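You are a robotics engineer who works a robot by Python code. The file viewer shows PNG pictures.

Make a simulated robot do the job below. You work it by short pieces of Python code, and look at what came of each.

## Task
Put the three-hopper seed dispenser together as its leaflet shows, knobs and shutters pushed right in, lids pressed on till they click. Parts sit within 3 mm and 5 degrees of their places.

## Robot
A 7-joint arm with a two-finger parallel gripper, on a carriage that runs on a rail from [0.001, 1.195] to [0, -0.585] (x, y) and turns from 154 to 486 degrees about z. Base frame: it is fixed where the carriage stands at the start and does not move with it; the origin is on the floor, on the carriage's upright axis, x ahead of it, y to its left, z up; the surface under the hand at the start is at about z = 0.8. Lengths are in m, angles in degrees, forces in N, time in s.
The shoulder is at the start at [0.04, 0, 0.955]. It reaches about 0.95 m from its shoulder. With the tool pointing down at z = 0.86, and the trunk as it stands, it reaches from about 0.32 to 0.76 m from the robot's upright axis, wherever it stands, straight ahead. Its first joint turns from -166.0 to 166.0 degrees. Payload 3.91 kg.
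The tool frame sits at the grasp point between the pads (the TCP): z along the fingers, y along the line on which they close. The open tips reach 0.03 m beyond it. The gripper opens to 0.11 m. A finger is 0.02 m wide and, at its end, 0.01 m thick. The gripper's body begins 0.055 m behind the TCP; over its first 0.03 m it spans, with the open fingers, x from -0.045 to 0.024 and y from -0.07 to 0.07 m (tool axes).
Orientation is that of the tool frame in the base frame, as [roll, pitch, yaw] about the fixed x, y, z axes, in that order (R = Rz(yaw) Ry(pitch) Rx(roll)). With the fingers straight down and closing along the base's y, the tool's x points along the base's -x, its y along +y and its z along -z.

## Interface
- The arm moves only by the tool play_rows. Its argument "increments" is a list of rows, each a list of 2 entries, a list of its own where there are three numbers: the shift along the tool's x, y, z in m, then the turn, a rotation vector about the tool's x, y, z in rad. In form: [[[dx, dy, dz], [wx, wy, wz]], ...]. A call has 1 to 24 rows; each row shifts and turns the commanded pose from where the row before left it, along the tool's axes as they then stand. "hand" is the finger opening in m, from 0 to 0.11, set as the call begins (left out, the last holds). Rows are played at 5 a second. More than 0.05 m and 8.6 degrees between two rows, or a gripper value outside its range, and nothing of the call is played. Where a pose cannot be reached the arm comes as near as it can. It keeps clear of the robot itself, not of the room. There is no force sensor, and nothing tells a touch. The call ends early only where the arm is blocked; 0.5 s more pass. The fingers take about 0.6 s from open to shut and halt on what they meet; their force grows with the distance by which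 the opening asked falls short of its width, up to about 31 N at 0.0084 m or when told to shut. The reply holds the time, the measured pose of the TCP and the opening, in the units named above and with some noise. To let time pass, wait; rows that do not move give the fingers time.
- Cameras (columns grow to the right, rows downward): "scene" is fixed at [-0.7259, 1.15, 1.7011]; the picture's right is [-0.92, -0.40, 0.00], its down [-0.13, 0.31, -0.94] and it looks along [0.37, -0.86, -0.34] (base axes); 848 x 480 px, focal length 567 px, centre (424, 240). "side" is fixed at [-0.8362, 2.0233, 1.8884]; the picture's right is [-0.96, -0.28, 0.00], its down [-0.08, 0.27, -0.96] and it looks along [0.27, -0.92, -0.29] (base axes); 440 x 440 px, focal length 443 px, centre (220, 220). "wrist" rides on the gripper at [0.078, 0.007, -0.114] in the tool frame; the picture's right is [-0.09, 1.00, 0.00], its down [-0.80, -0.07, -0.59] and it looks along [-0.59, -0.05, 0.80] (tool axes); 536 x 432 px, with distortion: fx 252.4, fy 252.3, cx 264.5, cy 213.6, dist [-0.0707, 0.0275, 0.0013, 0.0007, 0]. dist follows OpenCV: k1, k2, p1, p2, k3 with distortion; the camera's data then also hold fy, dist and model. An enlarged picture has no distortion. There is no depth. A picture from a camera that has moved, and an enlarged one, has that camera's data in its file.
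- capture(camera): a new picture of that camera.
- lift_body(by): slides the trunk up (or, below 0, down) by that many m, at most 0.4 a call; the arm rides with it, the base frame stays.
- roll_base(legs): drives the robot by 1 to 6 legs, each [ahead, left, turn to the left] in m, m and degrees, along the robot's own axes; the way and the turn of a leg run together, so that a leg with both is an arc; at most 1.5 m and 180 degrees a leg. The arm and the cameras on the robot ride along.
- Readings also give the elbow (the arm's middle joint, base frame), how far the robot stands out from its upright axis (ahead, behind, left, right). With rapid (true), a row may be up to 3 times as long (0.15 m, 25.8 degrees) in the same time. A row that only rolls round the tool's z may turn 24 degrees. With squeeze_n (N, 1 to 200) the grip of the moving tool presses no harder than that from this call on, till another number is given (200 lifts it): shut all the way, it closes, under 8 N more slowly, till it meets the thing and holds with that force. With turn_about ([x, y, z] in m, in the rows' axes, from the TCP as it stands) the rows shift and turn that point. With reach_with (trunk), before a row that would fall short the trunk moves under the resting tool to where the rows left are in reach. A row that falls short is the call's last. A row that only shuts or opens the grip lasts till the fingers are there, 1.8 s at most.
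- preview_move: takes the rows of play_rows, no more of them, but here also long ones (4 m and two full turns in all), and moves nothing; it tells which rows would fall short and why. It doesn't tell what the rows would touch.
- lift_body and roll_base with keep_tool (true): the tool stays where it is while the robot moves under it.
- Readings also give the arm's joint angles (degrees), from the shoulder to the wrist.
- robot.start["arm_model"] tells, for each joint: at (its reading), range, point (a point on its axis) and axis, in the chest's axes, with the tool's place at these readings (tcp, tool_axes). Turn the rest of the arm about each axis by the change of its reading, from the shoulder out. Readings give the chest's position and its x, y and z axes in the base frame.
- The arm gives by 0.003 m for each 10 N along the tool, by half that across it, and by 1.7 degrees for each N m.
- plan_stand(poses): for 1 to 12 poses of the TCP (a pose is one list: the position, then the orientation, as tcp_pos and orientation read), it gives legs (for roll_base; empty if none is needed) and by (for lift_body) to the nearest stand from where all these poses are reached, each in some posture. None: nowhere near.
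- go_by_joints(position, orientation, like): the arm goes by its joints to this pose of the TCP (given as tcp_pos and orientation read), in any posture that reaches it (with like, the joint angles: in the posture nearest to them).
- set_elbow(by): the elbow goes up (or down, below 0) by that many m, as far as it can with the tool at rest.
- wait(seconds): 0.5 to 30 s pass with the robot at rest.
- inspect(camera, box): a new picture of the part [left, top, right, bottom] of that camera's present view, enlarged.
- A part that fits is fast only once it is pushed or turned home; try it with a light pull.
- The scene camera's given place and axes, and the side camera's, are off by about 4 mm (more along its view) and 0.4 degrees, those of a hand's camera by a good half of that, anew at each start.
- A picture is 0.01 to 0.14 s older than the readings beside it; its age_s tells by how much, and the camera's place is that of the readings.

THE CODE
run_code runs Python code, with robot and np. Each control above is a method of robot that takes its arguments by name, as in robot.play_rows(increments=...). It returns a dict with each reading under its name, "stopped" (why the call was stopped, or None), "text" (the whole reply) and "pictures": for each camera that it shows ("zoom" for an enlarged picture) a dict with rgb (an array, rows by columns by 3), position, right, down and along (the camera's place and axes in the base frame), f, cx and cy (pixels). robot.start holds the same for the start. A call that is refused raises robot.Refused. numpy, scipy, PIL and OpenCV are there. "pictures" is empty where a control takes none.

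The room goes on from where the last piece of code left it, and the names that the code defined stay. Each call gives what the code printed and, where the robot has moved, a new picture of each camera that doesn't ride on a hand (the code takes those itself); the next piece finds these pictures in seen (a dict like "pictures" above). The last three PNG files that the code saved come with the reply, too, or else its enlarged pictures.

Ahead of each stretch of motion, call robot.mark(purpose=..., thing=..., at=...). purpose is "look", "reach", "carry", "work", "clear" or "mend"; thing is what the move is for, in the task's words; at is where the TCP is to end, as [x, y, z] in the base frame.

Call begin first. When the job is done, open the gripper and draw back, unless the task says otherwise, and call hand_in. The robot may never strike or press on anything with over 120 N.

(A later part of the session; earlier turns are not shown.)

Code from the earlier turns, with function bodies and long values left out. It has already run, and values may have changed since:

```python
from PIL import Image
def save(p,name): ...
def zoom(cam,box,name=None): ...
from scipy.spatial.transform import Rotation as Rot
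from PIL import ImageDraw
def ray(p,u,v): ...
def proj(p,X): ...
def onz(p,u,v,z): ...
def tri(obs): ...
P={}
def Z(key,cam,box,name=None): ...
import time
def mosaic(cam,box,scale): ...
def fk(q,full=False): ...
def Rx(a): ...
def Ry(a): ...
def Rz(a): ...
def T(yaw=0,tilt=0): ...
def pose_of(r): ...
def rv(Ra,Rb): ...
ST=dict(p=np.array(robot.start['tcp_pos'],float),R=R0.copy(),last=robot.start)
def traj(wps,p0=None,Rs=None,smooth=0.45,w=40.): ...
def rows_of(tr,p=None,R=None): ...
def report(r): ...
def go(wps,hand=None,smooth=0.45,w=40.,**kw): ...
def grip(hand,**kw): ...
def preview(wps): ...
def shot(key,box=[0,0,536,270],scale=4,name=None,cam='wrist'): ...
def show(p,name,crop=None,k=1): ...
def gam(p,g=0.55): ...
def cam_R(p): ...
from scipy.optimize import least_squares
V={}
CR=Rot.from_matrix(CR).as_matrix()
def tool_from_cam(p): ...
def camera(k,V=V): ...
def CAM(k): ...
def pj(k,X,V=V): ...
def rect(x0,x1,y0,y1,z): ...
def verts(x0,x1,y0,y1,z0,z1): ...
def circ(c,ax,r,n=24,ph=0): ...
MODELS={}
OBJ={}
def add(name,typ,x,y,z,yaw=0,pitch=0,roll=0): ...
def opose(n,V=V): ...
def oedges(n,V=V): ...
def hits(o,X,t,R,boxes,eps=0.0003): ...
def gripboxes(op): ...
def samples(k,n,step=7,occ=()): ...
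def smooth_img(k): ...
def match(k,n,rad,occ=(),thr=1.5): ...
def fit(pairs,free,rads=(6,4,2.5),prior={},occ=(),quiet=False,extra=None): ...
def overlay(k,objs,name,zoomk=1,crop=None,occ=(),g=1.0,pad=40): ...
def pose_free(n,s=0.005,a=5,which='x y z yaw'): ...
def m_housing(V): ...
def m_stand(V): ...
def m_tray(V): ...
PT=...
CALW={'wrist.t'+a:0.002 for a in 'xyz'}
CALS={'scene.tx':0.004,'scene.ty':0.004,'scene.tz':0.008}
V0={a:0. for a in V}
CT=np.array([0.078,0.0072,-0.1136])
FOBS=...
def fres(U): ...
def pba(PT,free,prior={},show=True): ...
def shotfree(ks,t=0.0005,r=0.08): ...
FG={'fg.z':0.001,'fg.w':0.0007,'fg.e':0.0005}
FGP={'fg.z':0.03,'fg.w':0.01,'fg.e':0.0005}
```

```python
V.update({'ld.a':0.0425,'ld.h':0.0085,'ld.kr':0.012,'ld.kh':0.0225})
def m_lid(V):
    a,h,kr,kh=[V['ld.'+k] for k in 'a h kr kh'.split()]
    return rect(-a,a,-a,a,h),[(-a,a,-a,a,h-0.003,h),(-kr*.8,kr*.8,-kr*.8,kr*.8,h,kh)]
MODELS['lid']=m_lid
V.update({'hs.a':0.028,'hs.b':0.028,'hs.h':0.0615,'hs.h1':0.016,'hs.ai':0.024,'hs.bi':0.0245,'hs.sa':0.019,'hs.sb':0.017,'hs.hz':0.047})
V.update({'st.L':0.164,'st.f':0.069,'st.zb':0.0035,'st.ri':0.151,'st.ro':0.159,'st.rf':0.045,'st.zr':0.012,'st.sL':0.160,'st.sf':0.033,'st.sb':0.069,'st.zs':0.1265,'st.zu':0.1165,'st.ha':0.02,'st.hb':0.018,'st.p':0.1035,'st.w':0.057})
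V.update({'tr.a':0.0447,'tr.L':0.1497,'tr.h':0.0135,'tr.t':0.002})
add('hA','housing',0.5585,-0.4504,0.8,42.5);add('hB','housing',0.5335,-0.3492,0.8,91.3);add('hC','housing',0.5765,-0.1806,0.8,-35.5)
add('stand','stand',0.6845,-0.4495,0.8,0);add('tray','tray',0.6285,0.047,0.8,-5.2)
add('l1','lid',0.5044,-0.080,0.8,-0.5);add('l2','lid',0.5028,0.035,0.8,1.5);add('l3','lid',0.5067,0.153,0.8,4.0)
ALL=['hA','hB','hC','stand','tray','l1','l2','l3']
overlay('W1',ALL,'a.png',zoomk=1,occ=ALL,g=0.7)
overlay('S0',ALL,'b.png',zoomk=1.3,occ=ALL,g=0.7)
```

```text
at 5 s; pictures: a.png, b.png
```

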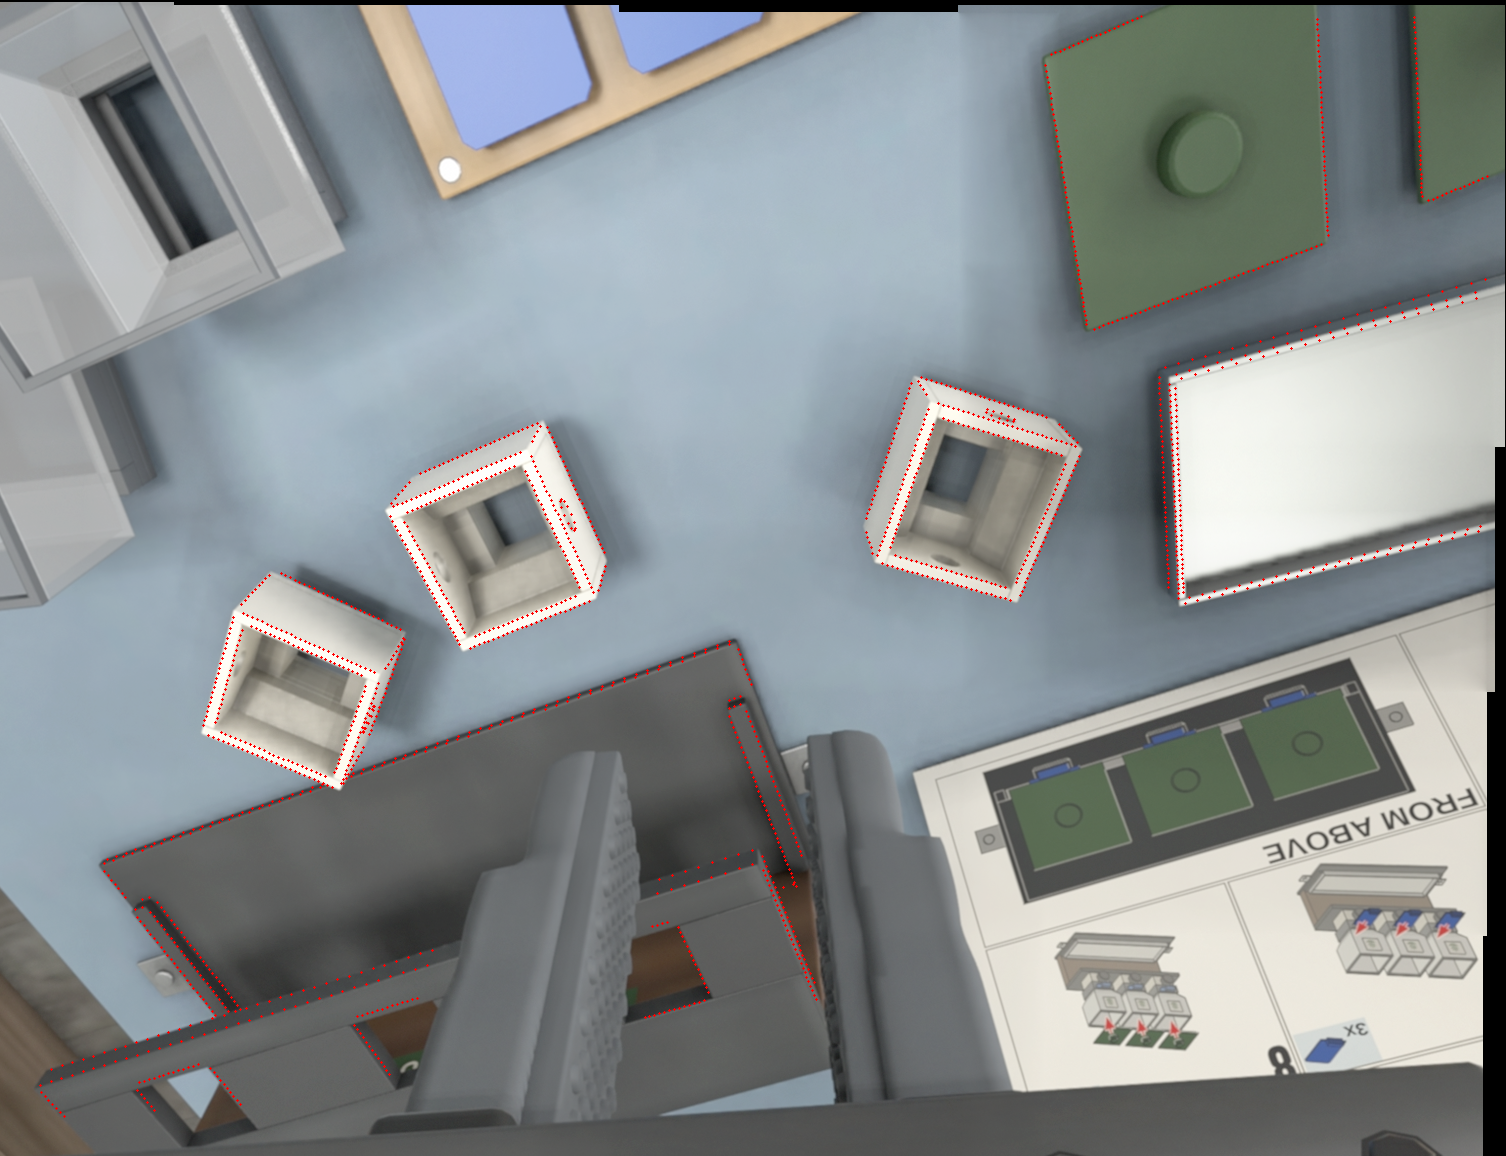

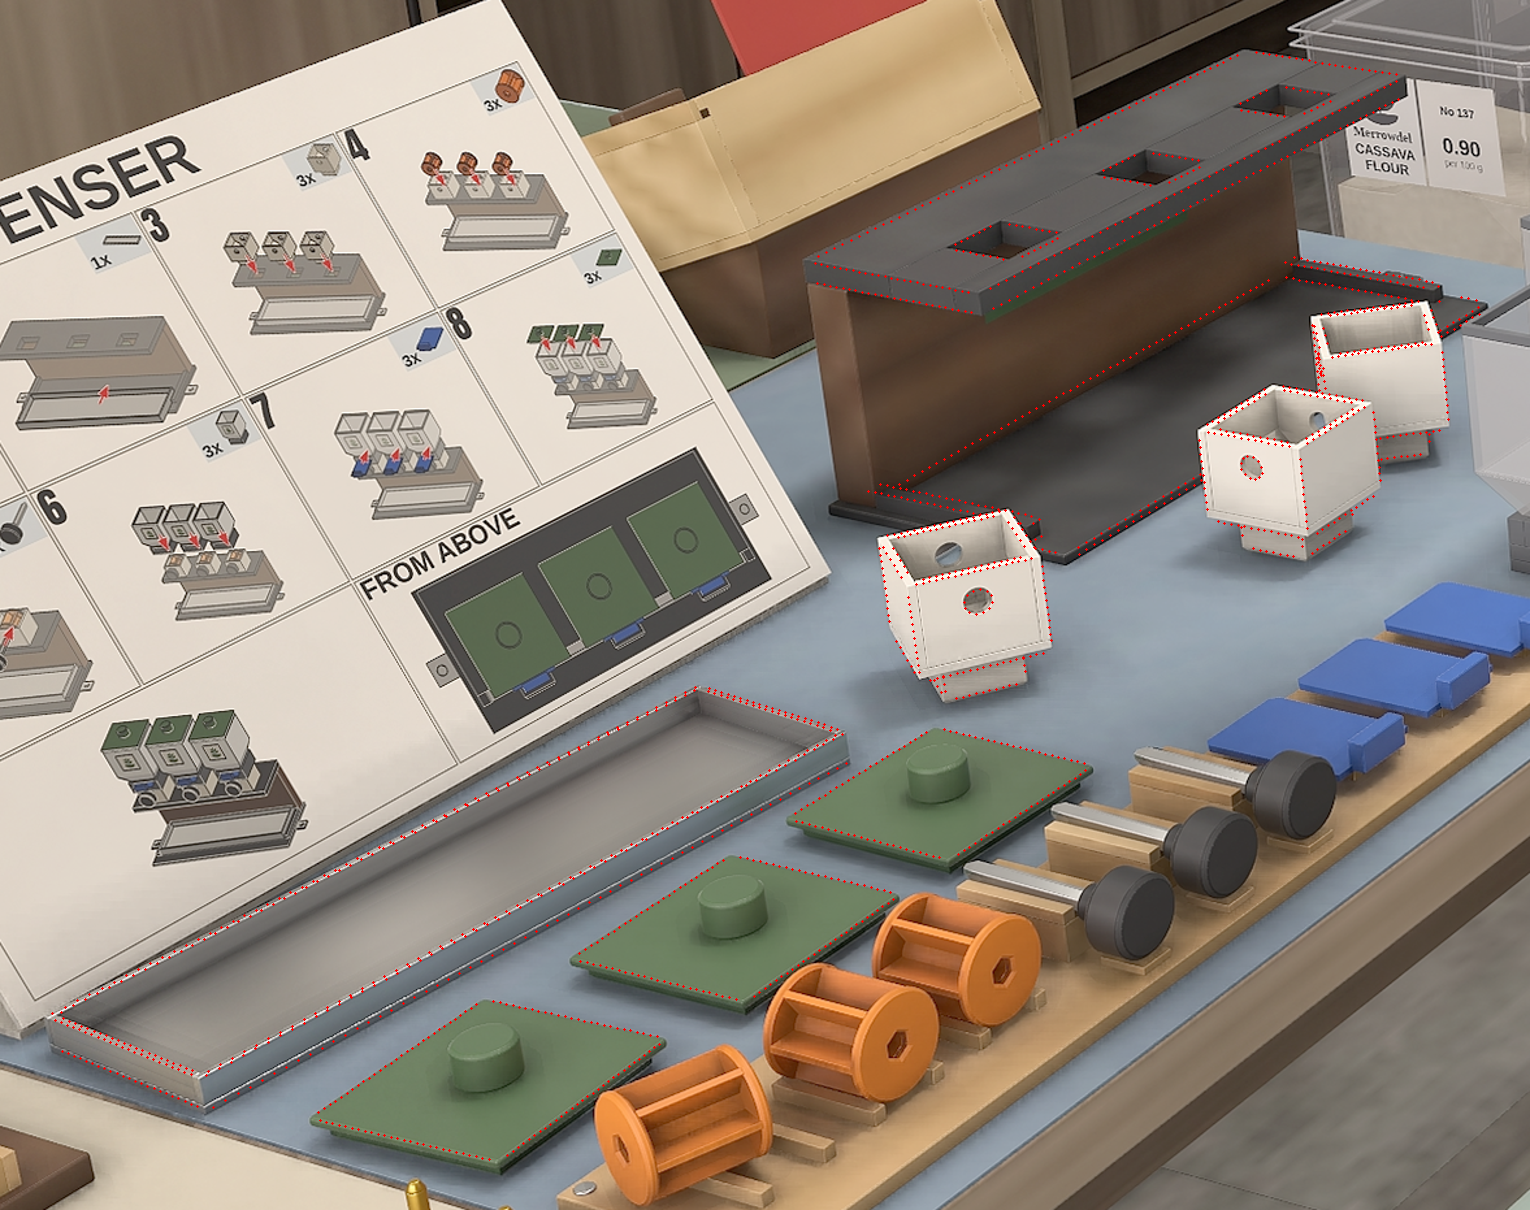

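```python
V['table']=0.8
V['st.w']=0.054
free={**CALW,**CALS,**FG,**shotfree(['W0','W1','W2']),'table':0.01}
prior={a:0. for a in free};prior.update(FGP);prior['table']=0.8
for n in ALL: free.update(pose_free(n))
free.update({a:0.002 for a in V if a[:3] in('hs.','st.','tr.') or a in('ld.a','ld.h')})
def extra(U): return np.r_[fres(U)/1.5,[(U[n+'.z']-U['table'])/0.0002 for n in ALL]]
pairs=[(k,n) for k in('W0','W1','S0') for n in ALL]+[('W2',n) for n in('tray','l2','l3')]
t=time.time();fit(pairs,free,rads=(4,2.5),prior=prior,occ=ALL,extra=extra);print(time.time()-t)
```

```text
wrist.tx=0.0013(0.0002)  wrist.ty=-0.0015(0.0005)  wrist.tz=-0.0028(0.0008)  wrist.rx=0.12(0.07)  wrist.ry=0.27(0.07)  wrist.rz=-0.00(0.07)  scene.tx=0.0029(0.0024)  scene.ty=-0.0001(0.0017)  scene.tz=0.0074(0.0027)  scene.rx=0.32(0.04)  scene.ry=0.08(0.07)  scene.rz=0.05(0.05)  fg.z=0.0306(0.0008)  fg.w=0.0098(0.0001)  fg.e=0.0007(0.0002)  W0.tx=0.0000(0.0004)  W0.rx=-0.05(0.06)  W0.ty=-0.0002(0.0004)  W0.ry=0.05(0.05)  W0.tz=-0.0001(0.0004)  W0.rz=0.05(0.05)  W1.tx=0.0001(0.0004)  W1.rx=0.11(0.06)  W1.ty=-0.0002(0.0004)  W1.ry=-0.02(0.05)  W1.tz=-0.0003(0.0003)  W1.rz=0.03(0.05)  W2.tx=0.0005(0.0004)  W2.rx=-0.02(0.07)  W2.ty=0.0000(0.0004)  W2.ry=0.06(0.06)  W2.tz=0.0002(0.0004)  W2.rz=-0.09(0.06)  table=0.8009(0.0010)  hA.x=0.5586(0.0006)  hA.y=-0.4503(0.0006)  hA.z=0.8009(0.0010)  hA.yaw=43.24(0.17)  hB.x=0.5336(0.0005)  hB.y=-0.3493(0.0005)  hB.z=0.8009(0.0010)  hB.yaw=91.52(0.15)  hC.x=0.5765(0.0005)  hC.y=-0.1812(0.0004)  hC.z=0.8007(0.0010)  hC.yaw=-35.35(0.15)  stand.x=0.6853(0.0007)  stand.y=-0.4496(0.0006)  stand.z=0.8006(0.0010)  stand.yaw=0.15(0.08)  tray.x=0.6285(0.0005)  tray.y=0.0464(0.0005)  tray.z=0.8013(0.0010)  tray.yaw=-4.94(0.08)  l1.x=0.5050(0.0004)  l1.y=-0.0807(0.0004)  l1.z=0.8008(0.0010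)  l1.yaw=-0.57(0.15)  l2.x=0.5030(0.0005)  l2.y=0.0343(0.0005)  l2.z=0.8009(0.0010)  l2.yaw=1.44(0.15)  l3.x=0.5062(0.0005)  l3.y=0.1522(0.0006)  l3.z=0.8010(0.0010)  l3.yaw=3.93(0.12)  hs.a=0.0280(0.0001)  hs.b=0.0280(0.0001)  hs.h=0.0618(0.0002)  hs.h1=0.0180(0.0003)  hs.ai=0.0239(0.0001)  hs.bi=0.0239(0.0001)  hs.sa=0.0186(0.0005)  hs.sb=0.0177(0.0003)  hs.hz=0.0483(0.0003)  hs.hr=0.0061(0.0002)  st.L=0.1642(0.0004)  st.f=0.0698(0.0003)  st.zb=0.0043(0.0002)  st.ri=0.1515(0.0003)  st.ro=0.1599(0.0003)  st.rf=0.0447(0.0004)  st.zr=0.0121(0.0003)  st.sL=0.1598(0.0003)  st.sf=0.0337(0.0002)  st.sb=0.0699(0.0004)  st.zs=0.1279(0.0003)  st.zu=0.1163(0.0003)  st.ha=0.0186(0.0001)  st.hb=0.0186(0.0001)  st.p=0.1040(0.0003)  st.w=0.0526(0.0013)  tr.a=0.0448(0.0001)  tr.L=0.1498(0.0002)  tr.h=0.0123(0.0001)  tr.t=0.0025(0.0000)  ld.a=0.0424(0.0001)  ld.h=0.0082(0.0002)
W0/hA n=126 med=0.11  W0/hB n=127 med=0.15  W0/hC n=72 med=0.16  W0/stand n=120 med=0.13  W0/tray n=264 med=0.46  W0/l1 n=70 med=0.58  W0/l2 n=83 med=0.48  W0/l3 n=87 med=0.27  W1/hA n=185 med=0.13  W1/hB n=206 med=0.10  W1/hC n=209 med=0.16  W1/stand n=409 med=0.28  W1/tray n=206 med=0.40  W1/l1 n=118 med=0.12  W1/l2 n=37 med=0.17  S0/hA n=91 med=0.21  S0/hB n=122 med=0.13  S0/hC n=124 med=0.16  S0/stand n=384 med=0.19  S0/tray n=376 med=0.35  S0/l1 n=64 med=0.41  S0/l2 n=70 med=0.46  S0/l3 n=78 med=0.40  W2/tray n=323 med=0.25  W2/l2 n=97 med=0.22  W2/l3 n=155 med=0.21
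15.049216032028198
at 5 s; pictures: none, as the robot has not moved
```

```python
t,R=opose('tray');g=t+R@np.array([-0.0436,0.048,0]);g[2]=0.8353;yaw=V['tray.yaw'];print(g)
robot.mark(purpose='reach',thing='tray',at=g.tolist())
r=go([(g+[0,0,0.04],T(-90+yaw),0.22),(g,T(-90+yaw),0.08)],hand=0.018)
p=shot('W3',[130,20,400,260],3,'a.png');print(tool_from_cam(p)[0]-ST['p'])
fit([('W3','tray')],shotfree(['W3'],0.001,0.1),rads=(8,4))
overlay('W3',['tray'],'a.png',zoomk=None)
p=Z('s_g','scene',[125,310,195,360],'b.png')
```

```text
[0.5892 0.098  0.8353]
t=6.9 tcp [0.5894 0.0966 0.8355] err mm [ 0.2 -1.4  0.2] rot err [-0.09  0.11 -0.06] open 0.0179 q [-12.0, 36.4, -2.7, 92.9, 1.8, 50.8, 103.7] chest [0.0006, 0.0003, 0.9532]  
[-0.0007 -0.0008 -0.0006]
W3.tx=0.0004(0.0003)  W3.rx=0.01(0.10)  W3.ty=-0.0000(0.0008)  W3.ry=0.01(0.08)  W3.tz=-0.0000(0.0006)  W3.rz=-0.02(0.07)
W3/tray n=66 med=0.65
at 7 s; pictures: scene, side, a.png, b.png
```

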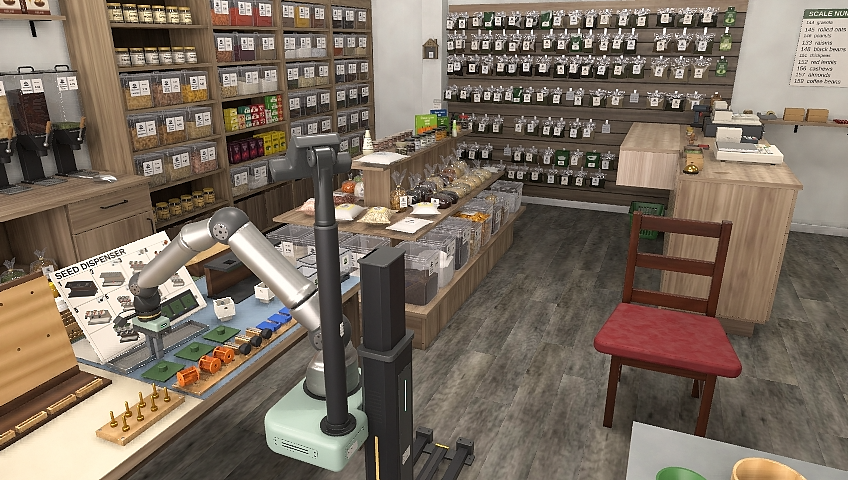

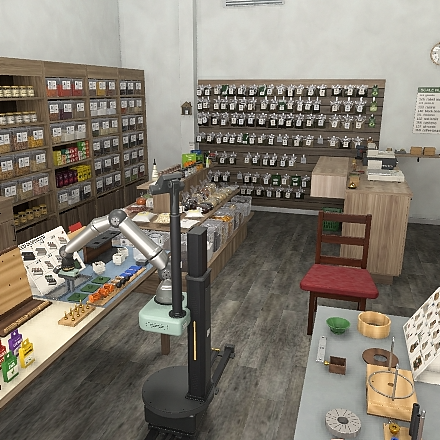

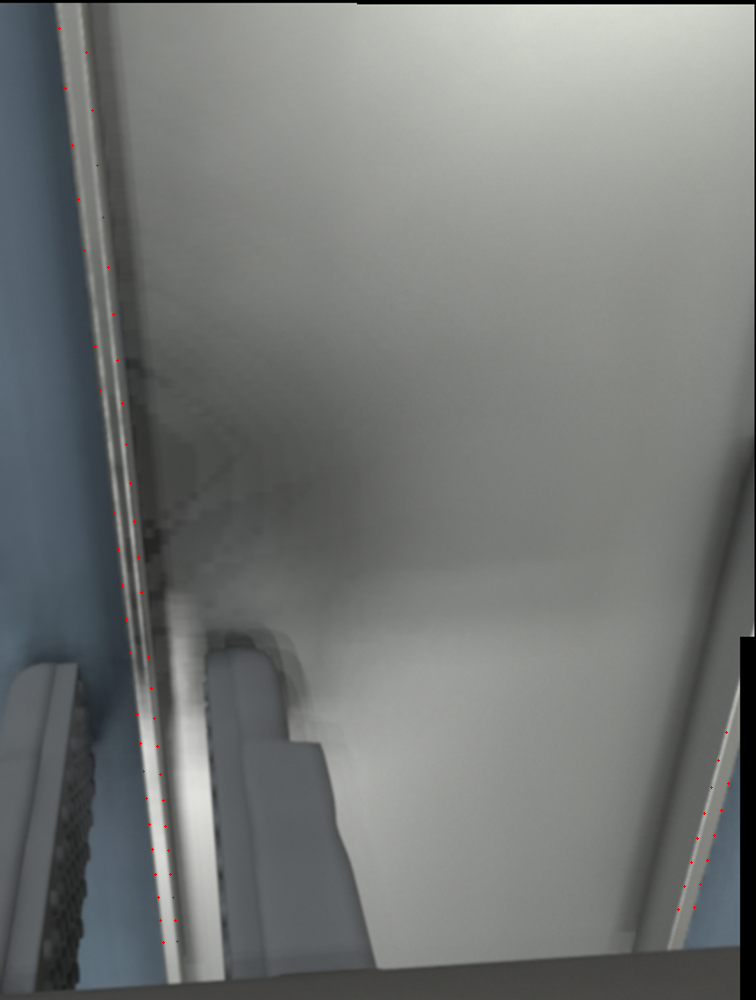

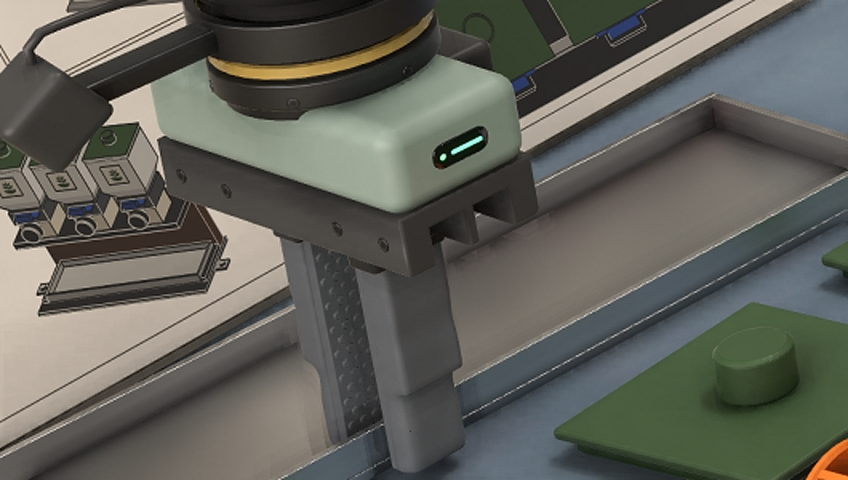

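```python
t,R=opose('tray');tt,Rt=tool_from_cam(P['W3']);TRAY_IN=(ST['R'].T@(t-ST['p']-np.array([-0.0003,-0.001,0])),ST['R'].T@R);print(TRAY_IN)
grip(0.0)
robot.mark(purpose='carry',thing='tray',at=[0.6035,-0.402,0.84])
g=ST['p'].copy()
r=go([(g+[0,0,0.035],None,0.08),((0.555,0.098,0.925),T(-90),0.12)])
p=shot('W4',[130,20,536,260],3,'a.png');print(tool_from_cam(p)[0]-ST['p'])
p=shot('S4',[100,265,250,370],6,'b.png',cam='scene')
```

```text
(array([-0.047 ,  0.0438,  0.034 ]), array([[ 0.,  1.,  0.],
       [ 1., -0.,  0.],
       [ 0.,  0., -1.]]))
t=7.5 tcp [0.5892 0.0966 0.8354] err mm [-0.  -1.4  0.1] rot err [-0.09  0.11 -0.06] open 0.0025 q [-12.1, 36.4, -2.7, 92.9, 1.8, 50.8, 103.7] chest [0.0005, 0.0003, 0.9532]  
t=9.6 tcp [0.5546 0.0988 0.924 ] err mm [-0.4  0.8 -1. ] rot err [ 0.   0.2 -0.1] open 0.0025 q [-12.5, 25.3, -2.2, 95.9, 1.2, 59.0, 100.0] chest [0.0006, 0.0004, 0.9532]  
[-0.0005 -0.0005 -0.0019]
at 10 s; pictures: scene, side, a.png, b.png
```

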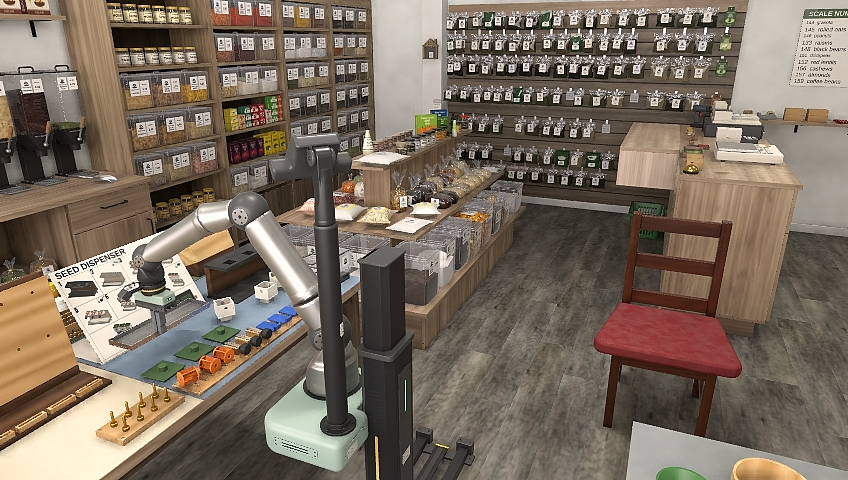

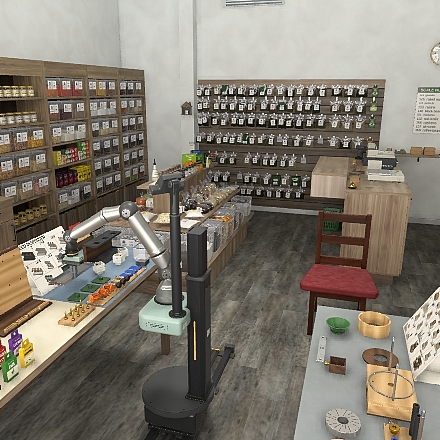

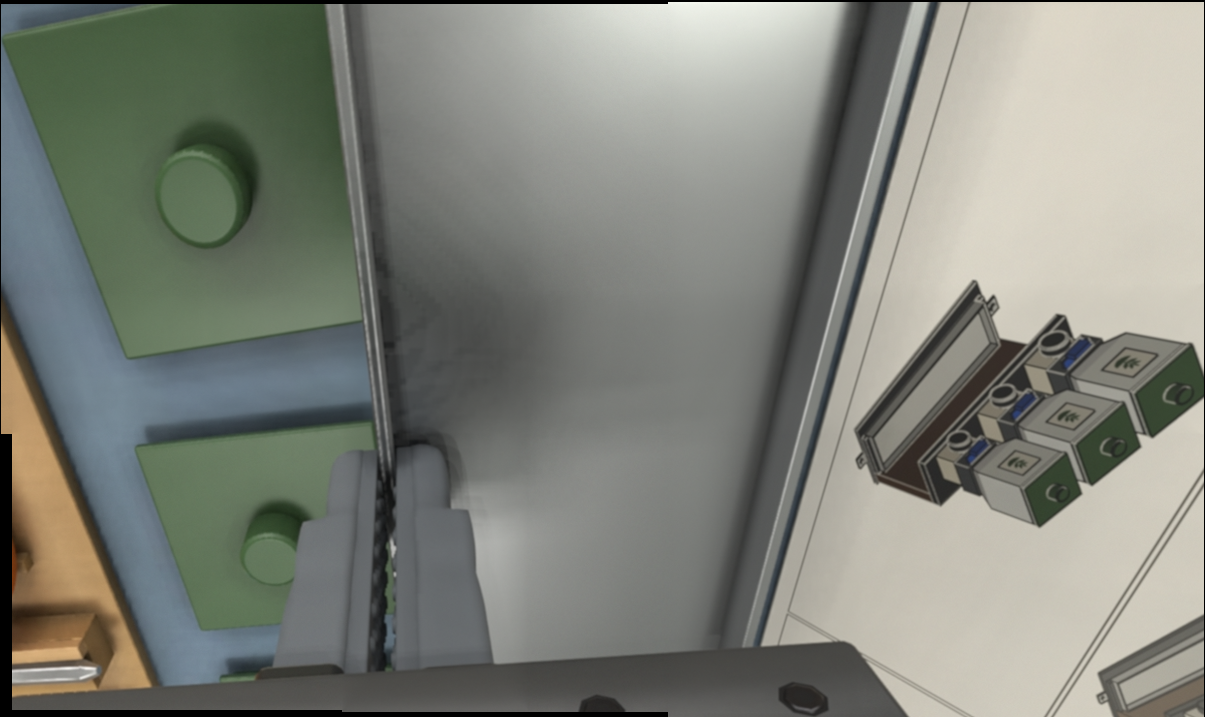

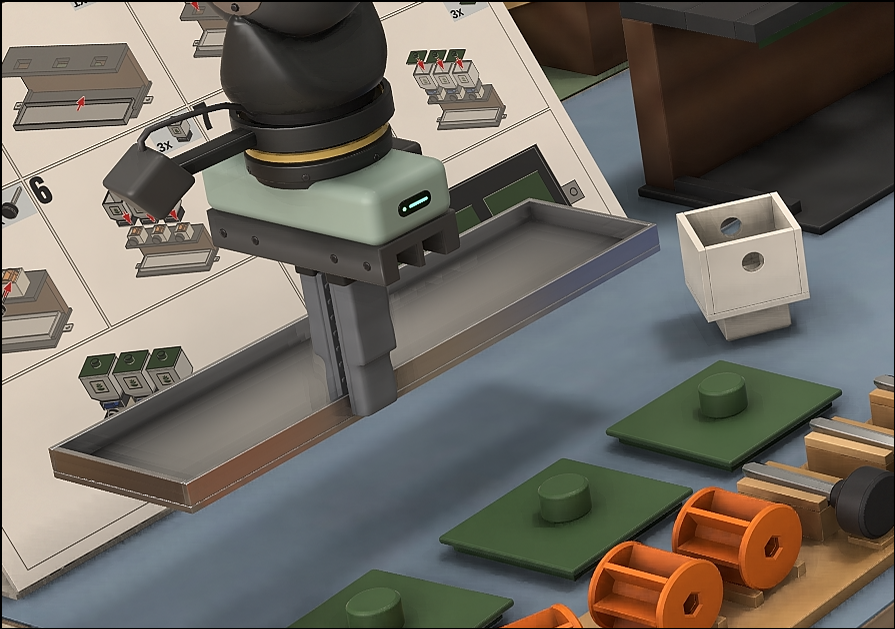

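```python
def setpose(n,t,R):
    e=Rot.from_matrix(R).as_euler('xyz',degrees=True)
    for a,v in zip(('x','y','z','roll','pitch','yaw'),[*t,*e]):V[n+'.'+a]=float(v)
def inhand(n,k):
    t,R=opose(n);tt,Rt=toolpose(k);return Rt.T@(t-tt),Rt.T@R
def toolpose(k):
    """tool pose implied by the (adjusted) wrist camera of picture k"""
    o,Rc=camera(k);t=np.array([V['wrist.t'+a] for a in 'xyz']);r=np.array([V['wrist.r'+a] for a in 'xyz'])
    Rt=Rot.from_matrix(Rc@(CR@Rot.from_rotvec(np.radians(r)).as_matrix()).T).as_matrix();return o-Rt@(CT+CR@t),Rt
OBJ['trayh']='tray'
tt,Rt=toolpose('W4');setpose('trayh',tt+Rt@TRAY_IN[0],Rt@TRAY_IN[1]);print([round(V['trayh.'+a],4) for a in ('x','y','z','roll','pitch','yaw')])
fit([('W4','trayh'),('S4','trayh')],pose_free('trayh',0.003,3,'x y z yaw pitch roll'),rads=(10,6,3))
overlay('S4',['trayh'],'a.png',zoomk=None);overlay('W4',['trayh'],'b.png',zoomk=None)
print(inhand('trayh','W4'))
```

```text
[0.598, 0.0503, 0.8889, 0.0173, 0.1787, -0.2162]
trayh.x=0.5978(0.0001)  trayh.y=0.0508(0.0002)  trayh.z=0.8892(0.0001)  trayh.yaw=-0.06(0.07)  trayh.pitch=0.62(0.08)  trayh.roll=0.23(0.04)
W4/trayh n=79 med=0.58  S4/trayh n=314 med=0.43
(array([-0.0466,  0.0436,  0.0338]), array([[ 0.0028,  1.    , -0.0036],
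       [ 1.    , -0.0027,  0.0077],
       [ 0.0077, -0.0037, -1.    ]]))
at 10 s; pictures: a.png, b.png
```

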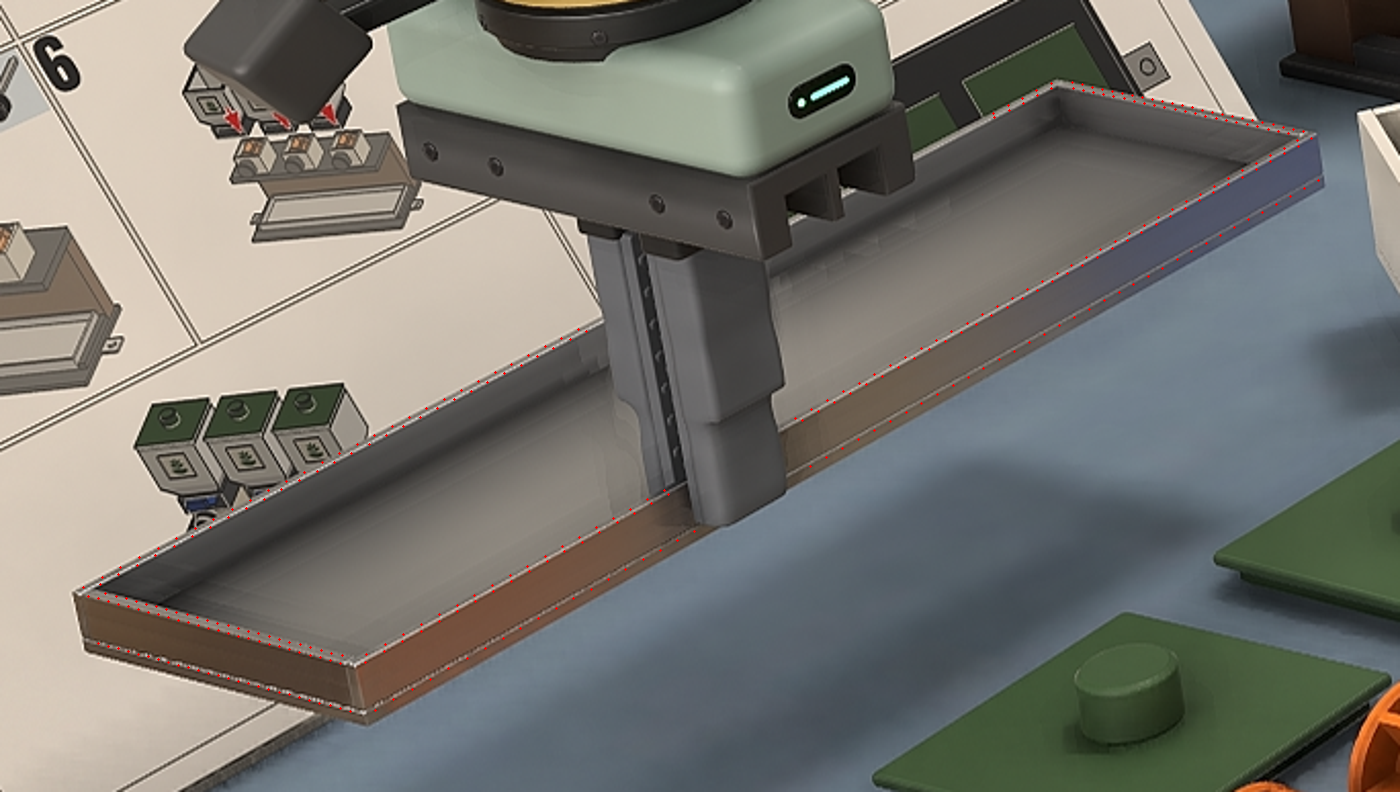

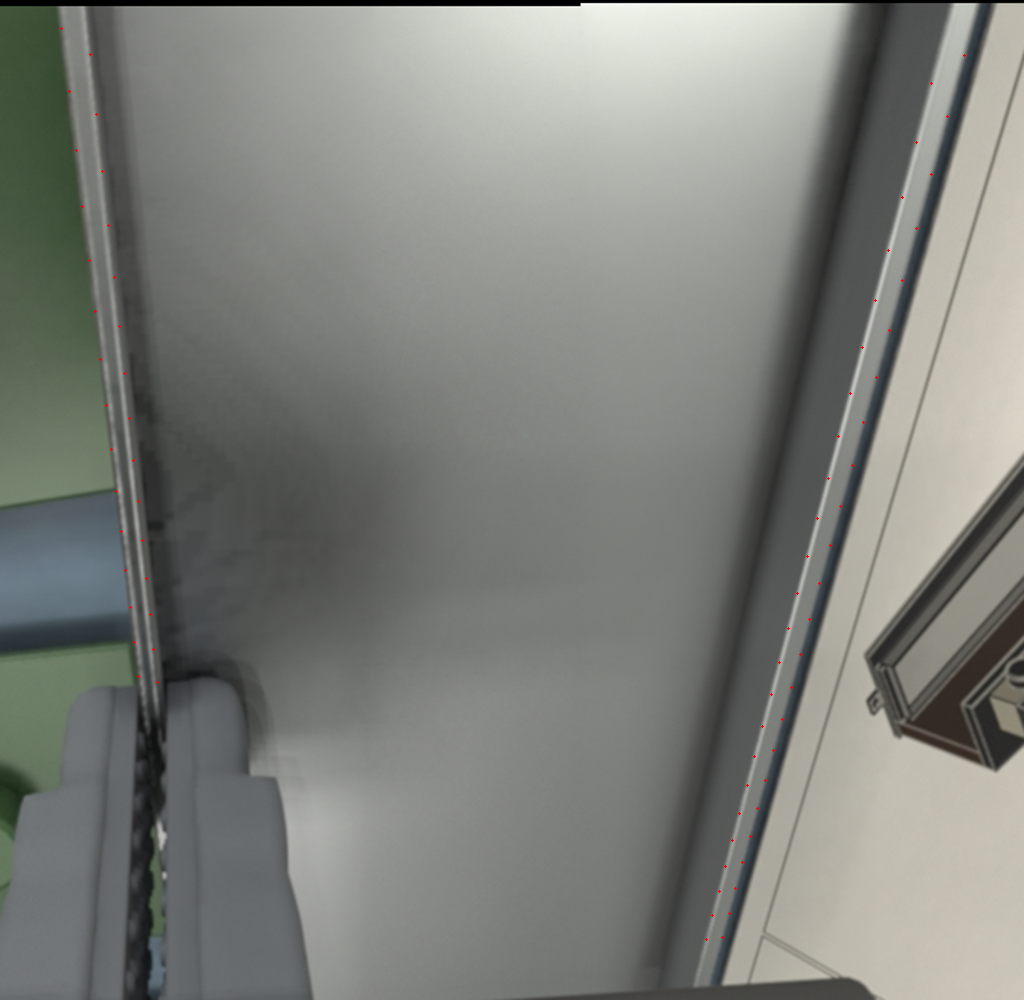

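```python
TRAY_IN=inhand('trayh','W4')
def base_of(r): return np.array(r['robot x, y, heading'],float)
def roll(dy):
    b0=base_of(ST['last']);r=robot.roll_base(legs=[[0,dy,0]]);b1=base_of(r)
    Rb=Rz(b1[2]-b0[2]);ST['p']=Rb@(ST['p']-[b0[0],b0[1],0])+[b1[0],b1[1],0];ST['R']=Rb@ST['R'];print('base',b0,b1);report(r);return r
r=roll(-0.38);print(r['text'])
p=shot('W5',[0,0,536,260],3,'a.png');print(toolpose('W5')[0]-ST['p'])
p=shot('S5',[185,225,320,335],6,'b.png',cam='scene')
```

```text
base [ 0.0009  0.0014 -0.1   ] [ 0.0014 -0.3732  0.3   ]
t=12.1 tcp [ 0.5541 -0.2759  0.924 ] err mm [-0.7 -3.2 -1. ] rot err [-0.   0.2 -0.4] open 0.0025 q [-12.5, 25.4, -2.2, 95.8, 1.2, 59.0, 100.0] chest [0.0003, -0.3749, 0.9554]  
clock: 12.1
tcp_pos: [0.5541, -0.2759, 0.924]
orientation: [-179.8, 0.0, 90.0]
opening: 0.0025
joint angles: [-12.5, 25.4, -2.2, 95.8, 1.2, 59.0, 100.0]
elbow: [0.235, -0.3331, 1.2817]
trunk travel left (down, up): [-0.4, 0.19]
robot x, y, heading: [0.0014, -0.3732, 0.3]
stands out: [0.611, 0.209, 1.78, 0.42]
chest position: [0.0003, -0.3749, 0.9554]
chest axes: [[1.0, 0.0016, -0.0001], [-0.0016, 1.0, 0.0], [0.0001, 0.0, 1.0]]
[ 0.0002 -0.0036 -0.0018]
at 12 s; pictures: scene, side, a.png, b.png
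```

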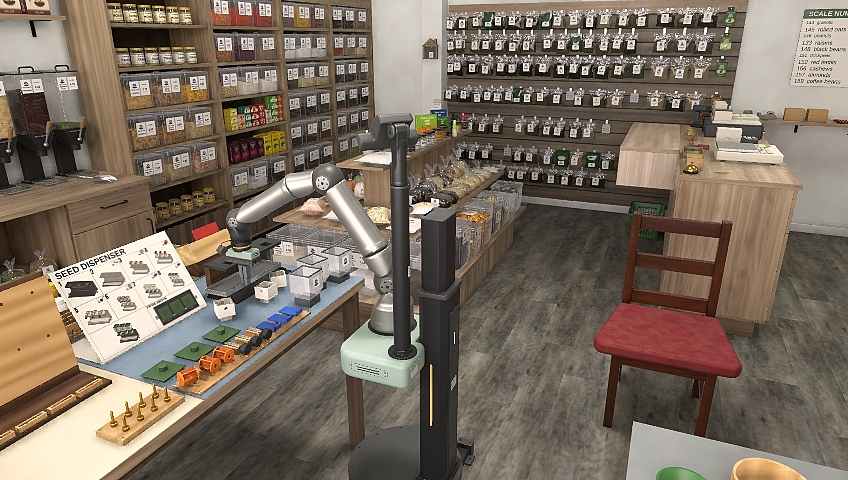

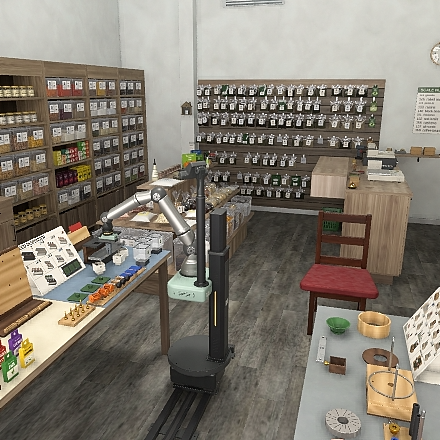

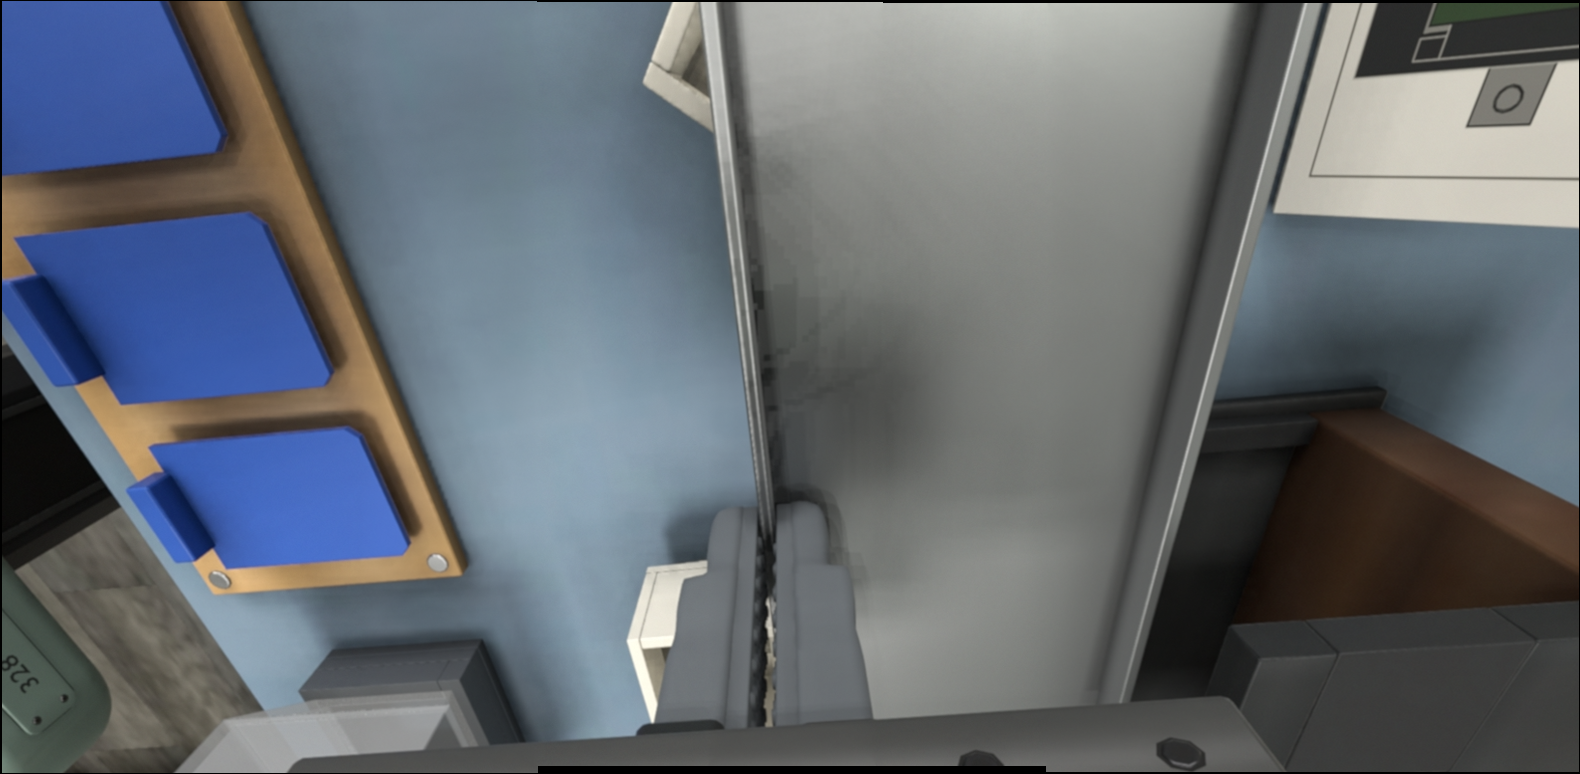

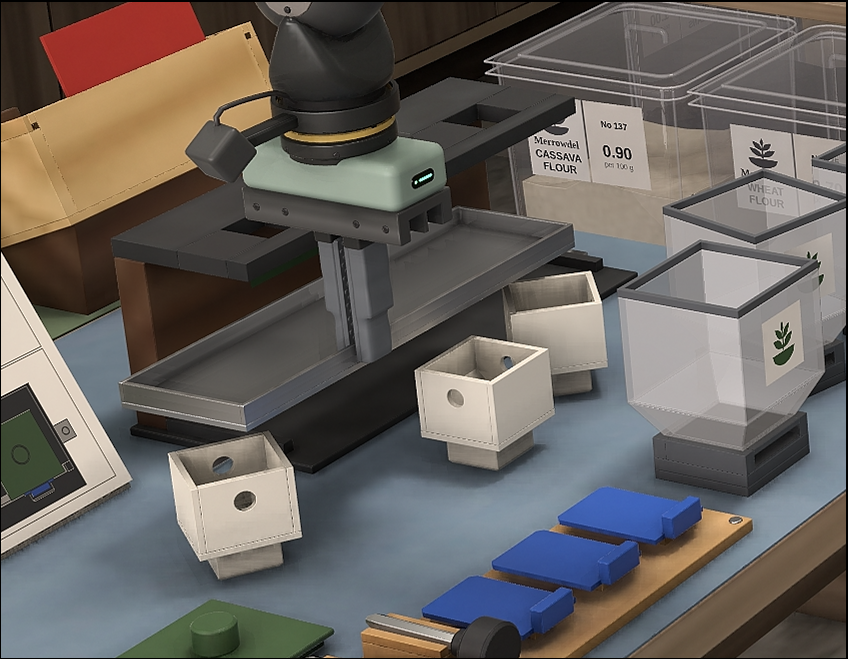

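```python
ST['p']=np.array([0.555,-0.2763,0.925]);ST['R']=Rz(0.09)@T(-90)
tt,Rt=toolpose('W5');setpose('trayh',tt+Rt@TRAY_IN[0],Rt@TRAY_IN[1]);print([round(V['trayh.'+a],4) for a in ('x','y','z','roll','pitch','yaw')])
P['S5']['mask']=[(180,0,460,365)]
fit([('W5','trayh'),('S5','trayh')],pose_free('trayh',0.003,3,'x y z yaw pitch roll'),rads=(5,3),occ=['stand'])
print(inhand('trayh','W5'))
occ=['stand','trayh','hB','hC']
fit([('W5',n) for n in('stand','hB','hC')],shotfree(['W5'],0.002,0.1),rads=(8,4),occ=occ)
overlay('W5',['stand','hB','hC','trayh'],'a.png',zoomk=None,occ=occ,g=0.6)
# body corners seen in S4
tt,Rt=toolpose('W4')
c=np.array([[0.024,-0.07,-0.055],[0.024,0.07,-0.055],[-0.024,-0.07,-0.055],[0.024,-0.07,-0.075],[0.01,-0.011,0.03]])@Rt.T+tt
im=Image.fromarray(gam(P['S4'],0.7)).crop((80,60,500,440)).resize((1260,1140),Image.BICUBIC);d=ImageDraw.Draw(im)
for u,v in (pj('S4',c)-[80,60])*3:d.ellipse([u-3,v-3,u+3,v+3],fill=(255,0,0))
im.save('b.png')
```

```text
[0.5985, -0.3229, 0.8892, 0.234, 0.6148, 0.1584]
trayh.x=0.5983(0.0001)  trayh.y=-0.3234(0.0003)  trayh.z=0.8891(0.0001)  trayh.yaw=0.00(0.07)  trayh.pitch=-0.01(0.15)  trayh.roll=0.14(0.06)
W5/trayh n=84 med=0.49  S5/trayh n=175 med=0.84
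(array([-0.047 ,  0.0433,  0.034 ]), array([[ 0.0001,  1.    , -0.0021],
       [ 1.    , -0.0001, -0.0032],
       [-0.0032, -0.0021, -1.    ]]))
W5.tx=0.0002(0.0003)  W5.rx=0.01(0.06)  W5.ty=-0.0005(0.0002)  W5.ry=-0.09(0.07)  W5.tz=-0.0011(0.0001)  W5.rz=0.02(0.04)
W5/stand n=109 med=0.27  W5/hB n=31 med=0.31  W5/hC n=37 med=0.32
at 12 s; pictures: a.png, b.png
```

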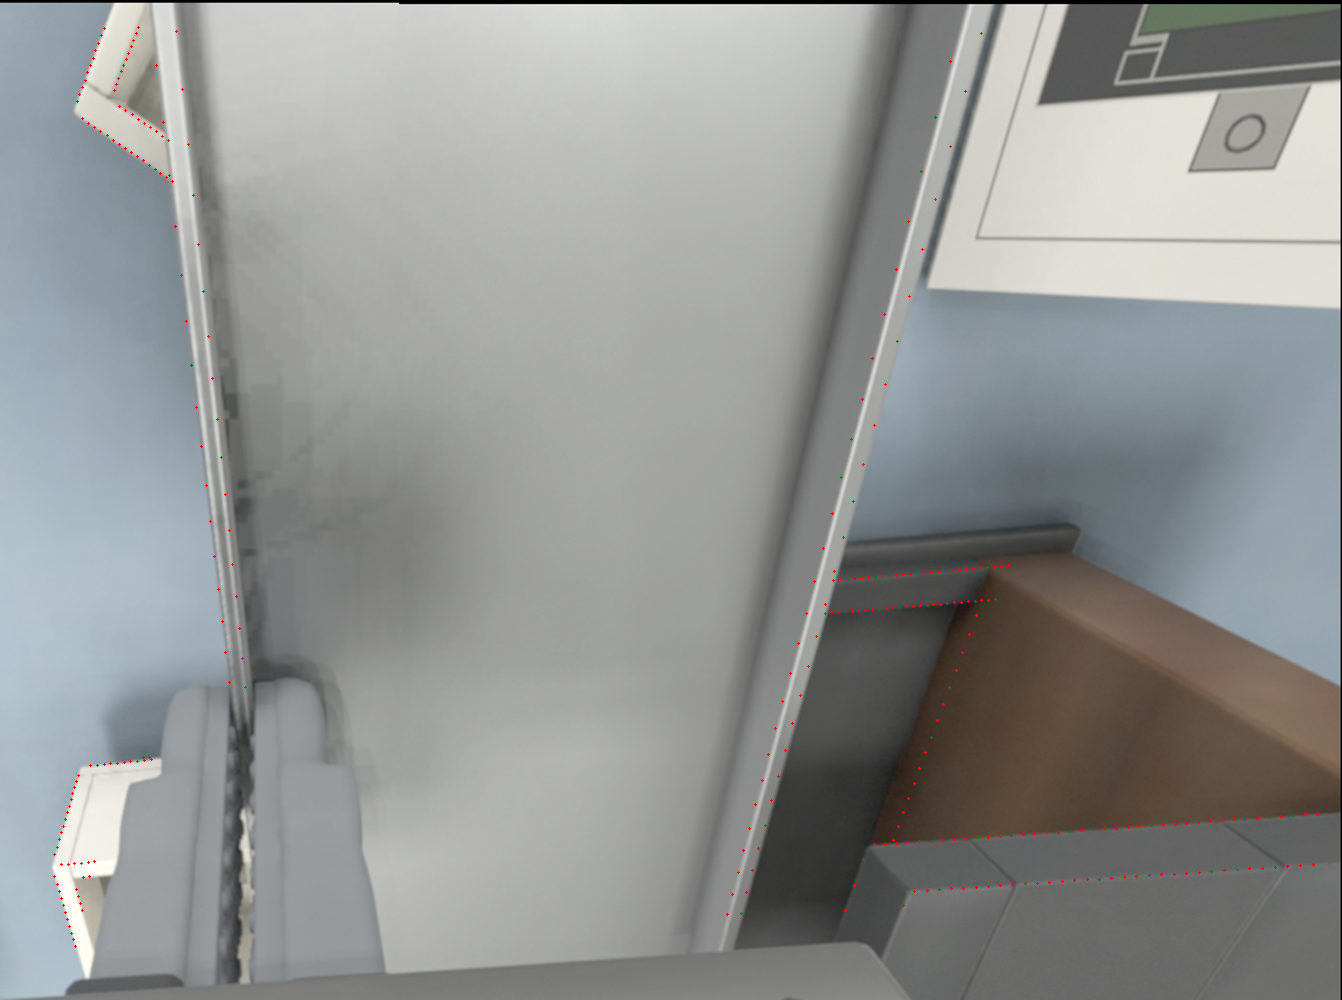

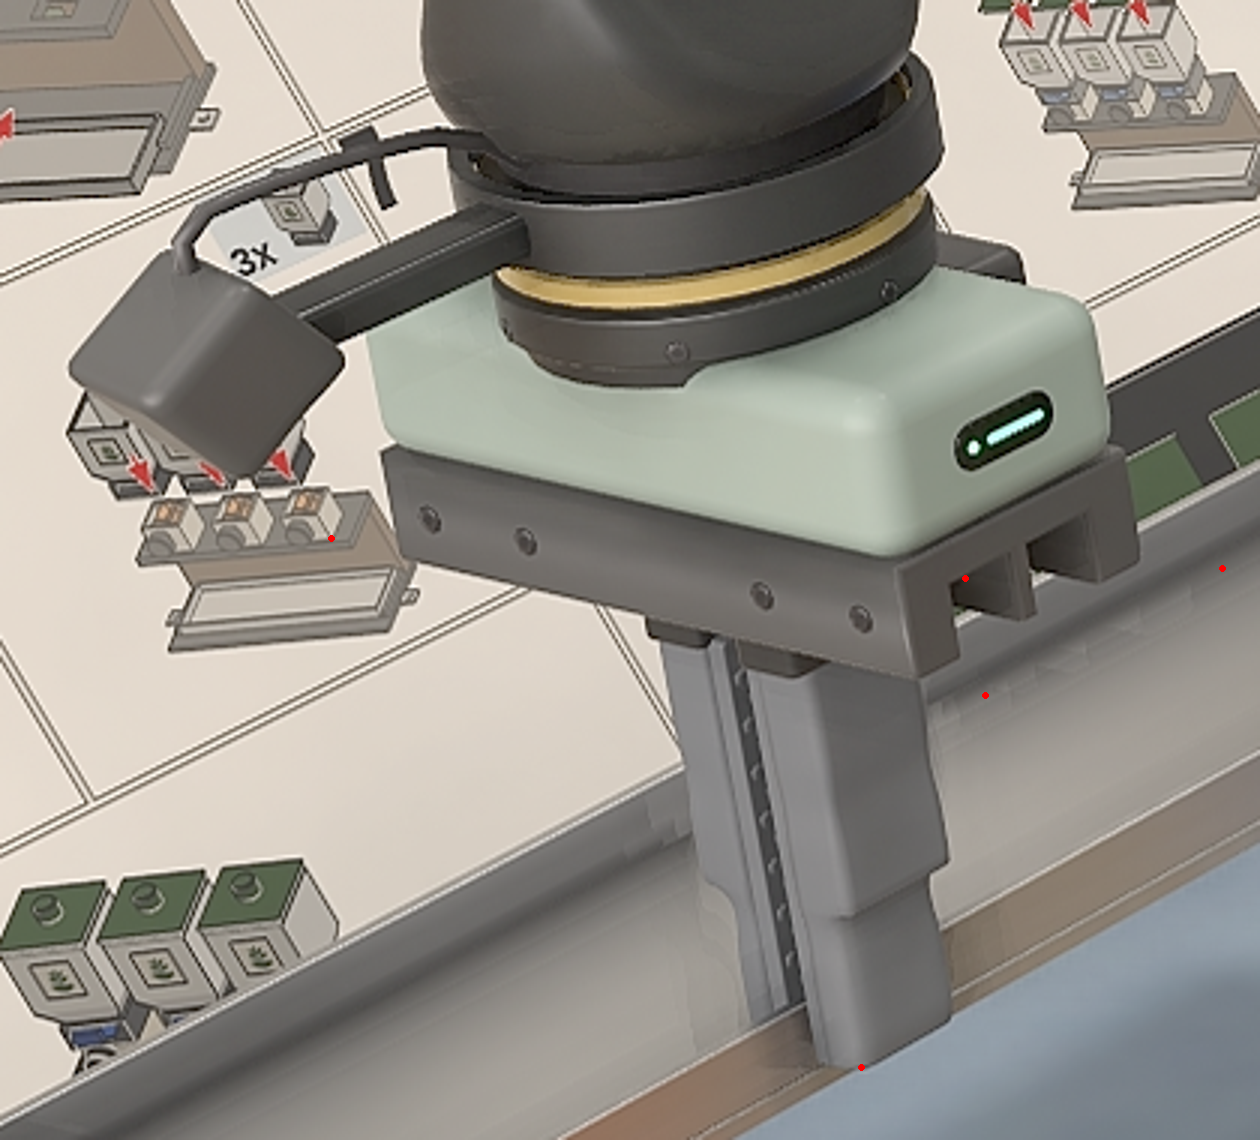

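```python
V['st.w']=0.047
fit([('W5','stand'),('W1','stand'),('W0','stand')],{'st.w':0.003},rads=(5,3),occ=occ)
def wallpose(x,y,z,th): return (np.array([x-0.0305*np.sin(np.radians(th)),y,z]),T(-90+0.1,th))
r=go([(*wallpose(0.585,-0.385,0.918,0),0.16),(*wallpose(0.606,-0.403,0.913,2),0.07),(*wallpose(0.605,-0.403,0.88,9),0.07),(*wallpose(0.6045,-0.403,0.851,9),0.05)])
p=shot('W6',[130,20,536,260],3);print(toolpose('W6')[0]-ST['p'])
p=shot('S6',[195,235,320,310],6,cam='scene')
tt,Rt=toolpose('W6');setpose('trayh',tt+Rt@TRAY_IN[0],Rt@TRAY_IN[1]);print([round(V['trayh.'+a],4) for a in ('x','y','z','roll','pitch','yaw')])
occ=['stand','trayh','hA','hB','hC']
overlay('W6',occ,'a.png',zoomk=None,occ=occ,g=0.6);overlay('S6',occ,'b.png',zoomk=None,occ=occ,g=0.6)
```

```text
st.w=0.0470(0.0004)
W5/stand n=118 med=0.27  W1/stand n=292 med=0.24  W0/stand n=68 med=0.32
t=15.2 tcp [ 0.5987 -0.4029  0.8495] err mm [-1.   0.1 -1.5] rot err [-0.08  0.2  -0.3 ] open 0.0025 q [-0.4, 31.6, -4.5, 99.3, 4.3, 40.4, 84.0] chest [0.0005, -0.3761, 0.955]  
[-0.0008 -0.0008 -0.0018]
[0.647, -0.4506, 0.8226, 0.1359, -8.3977, -0.0224]
at 15 s; pictures: scene, side, a.png, b.png
```

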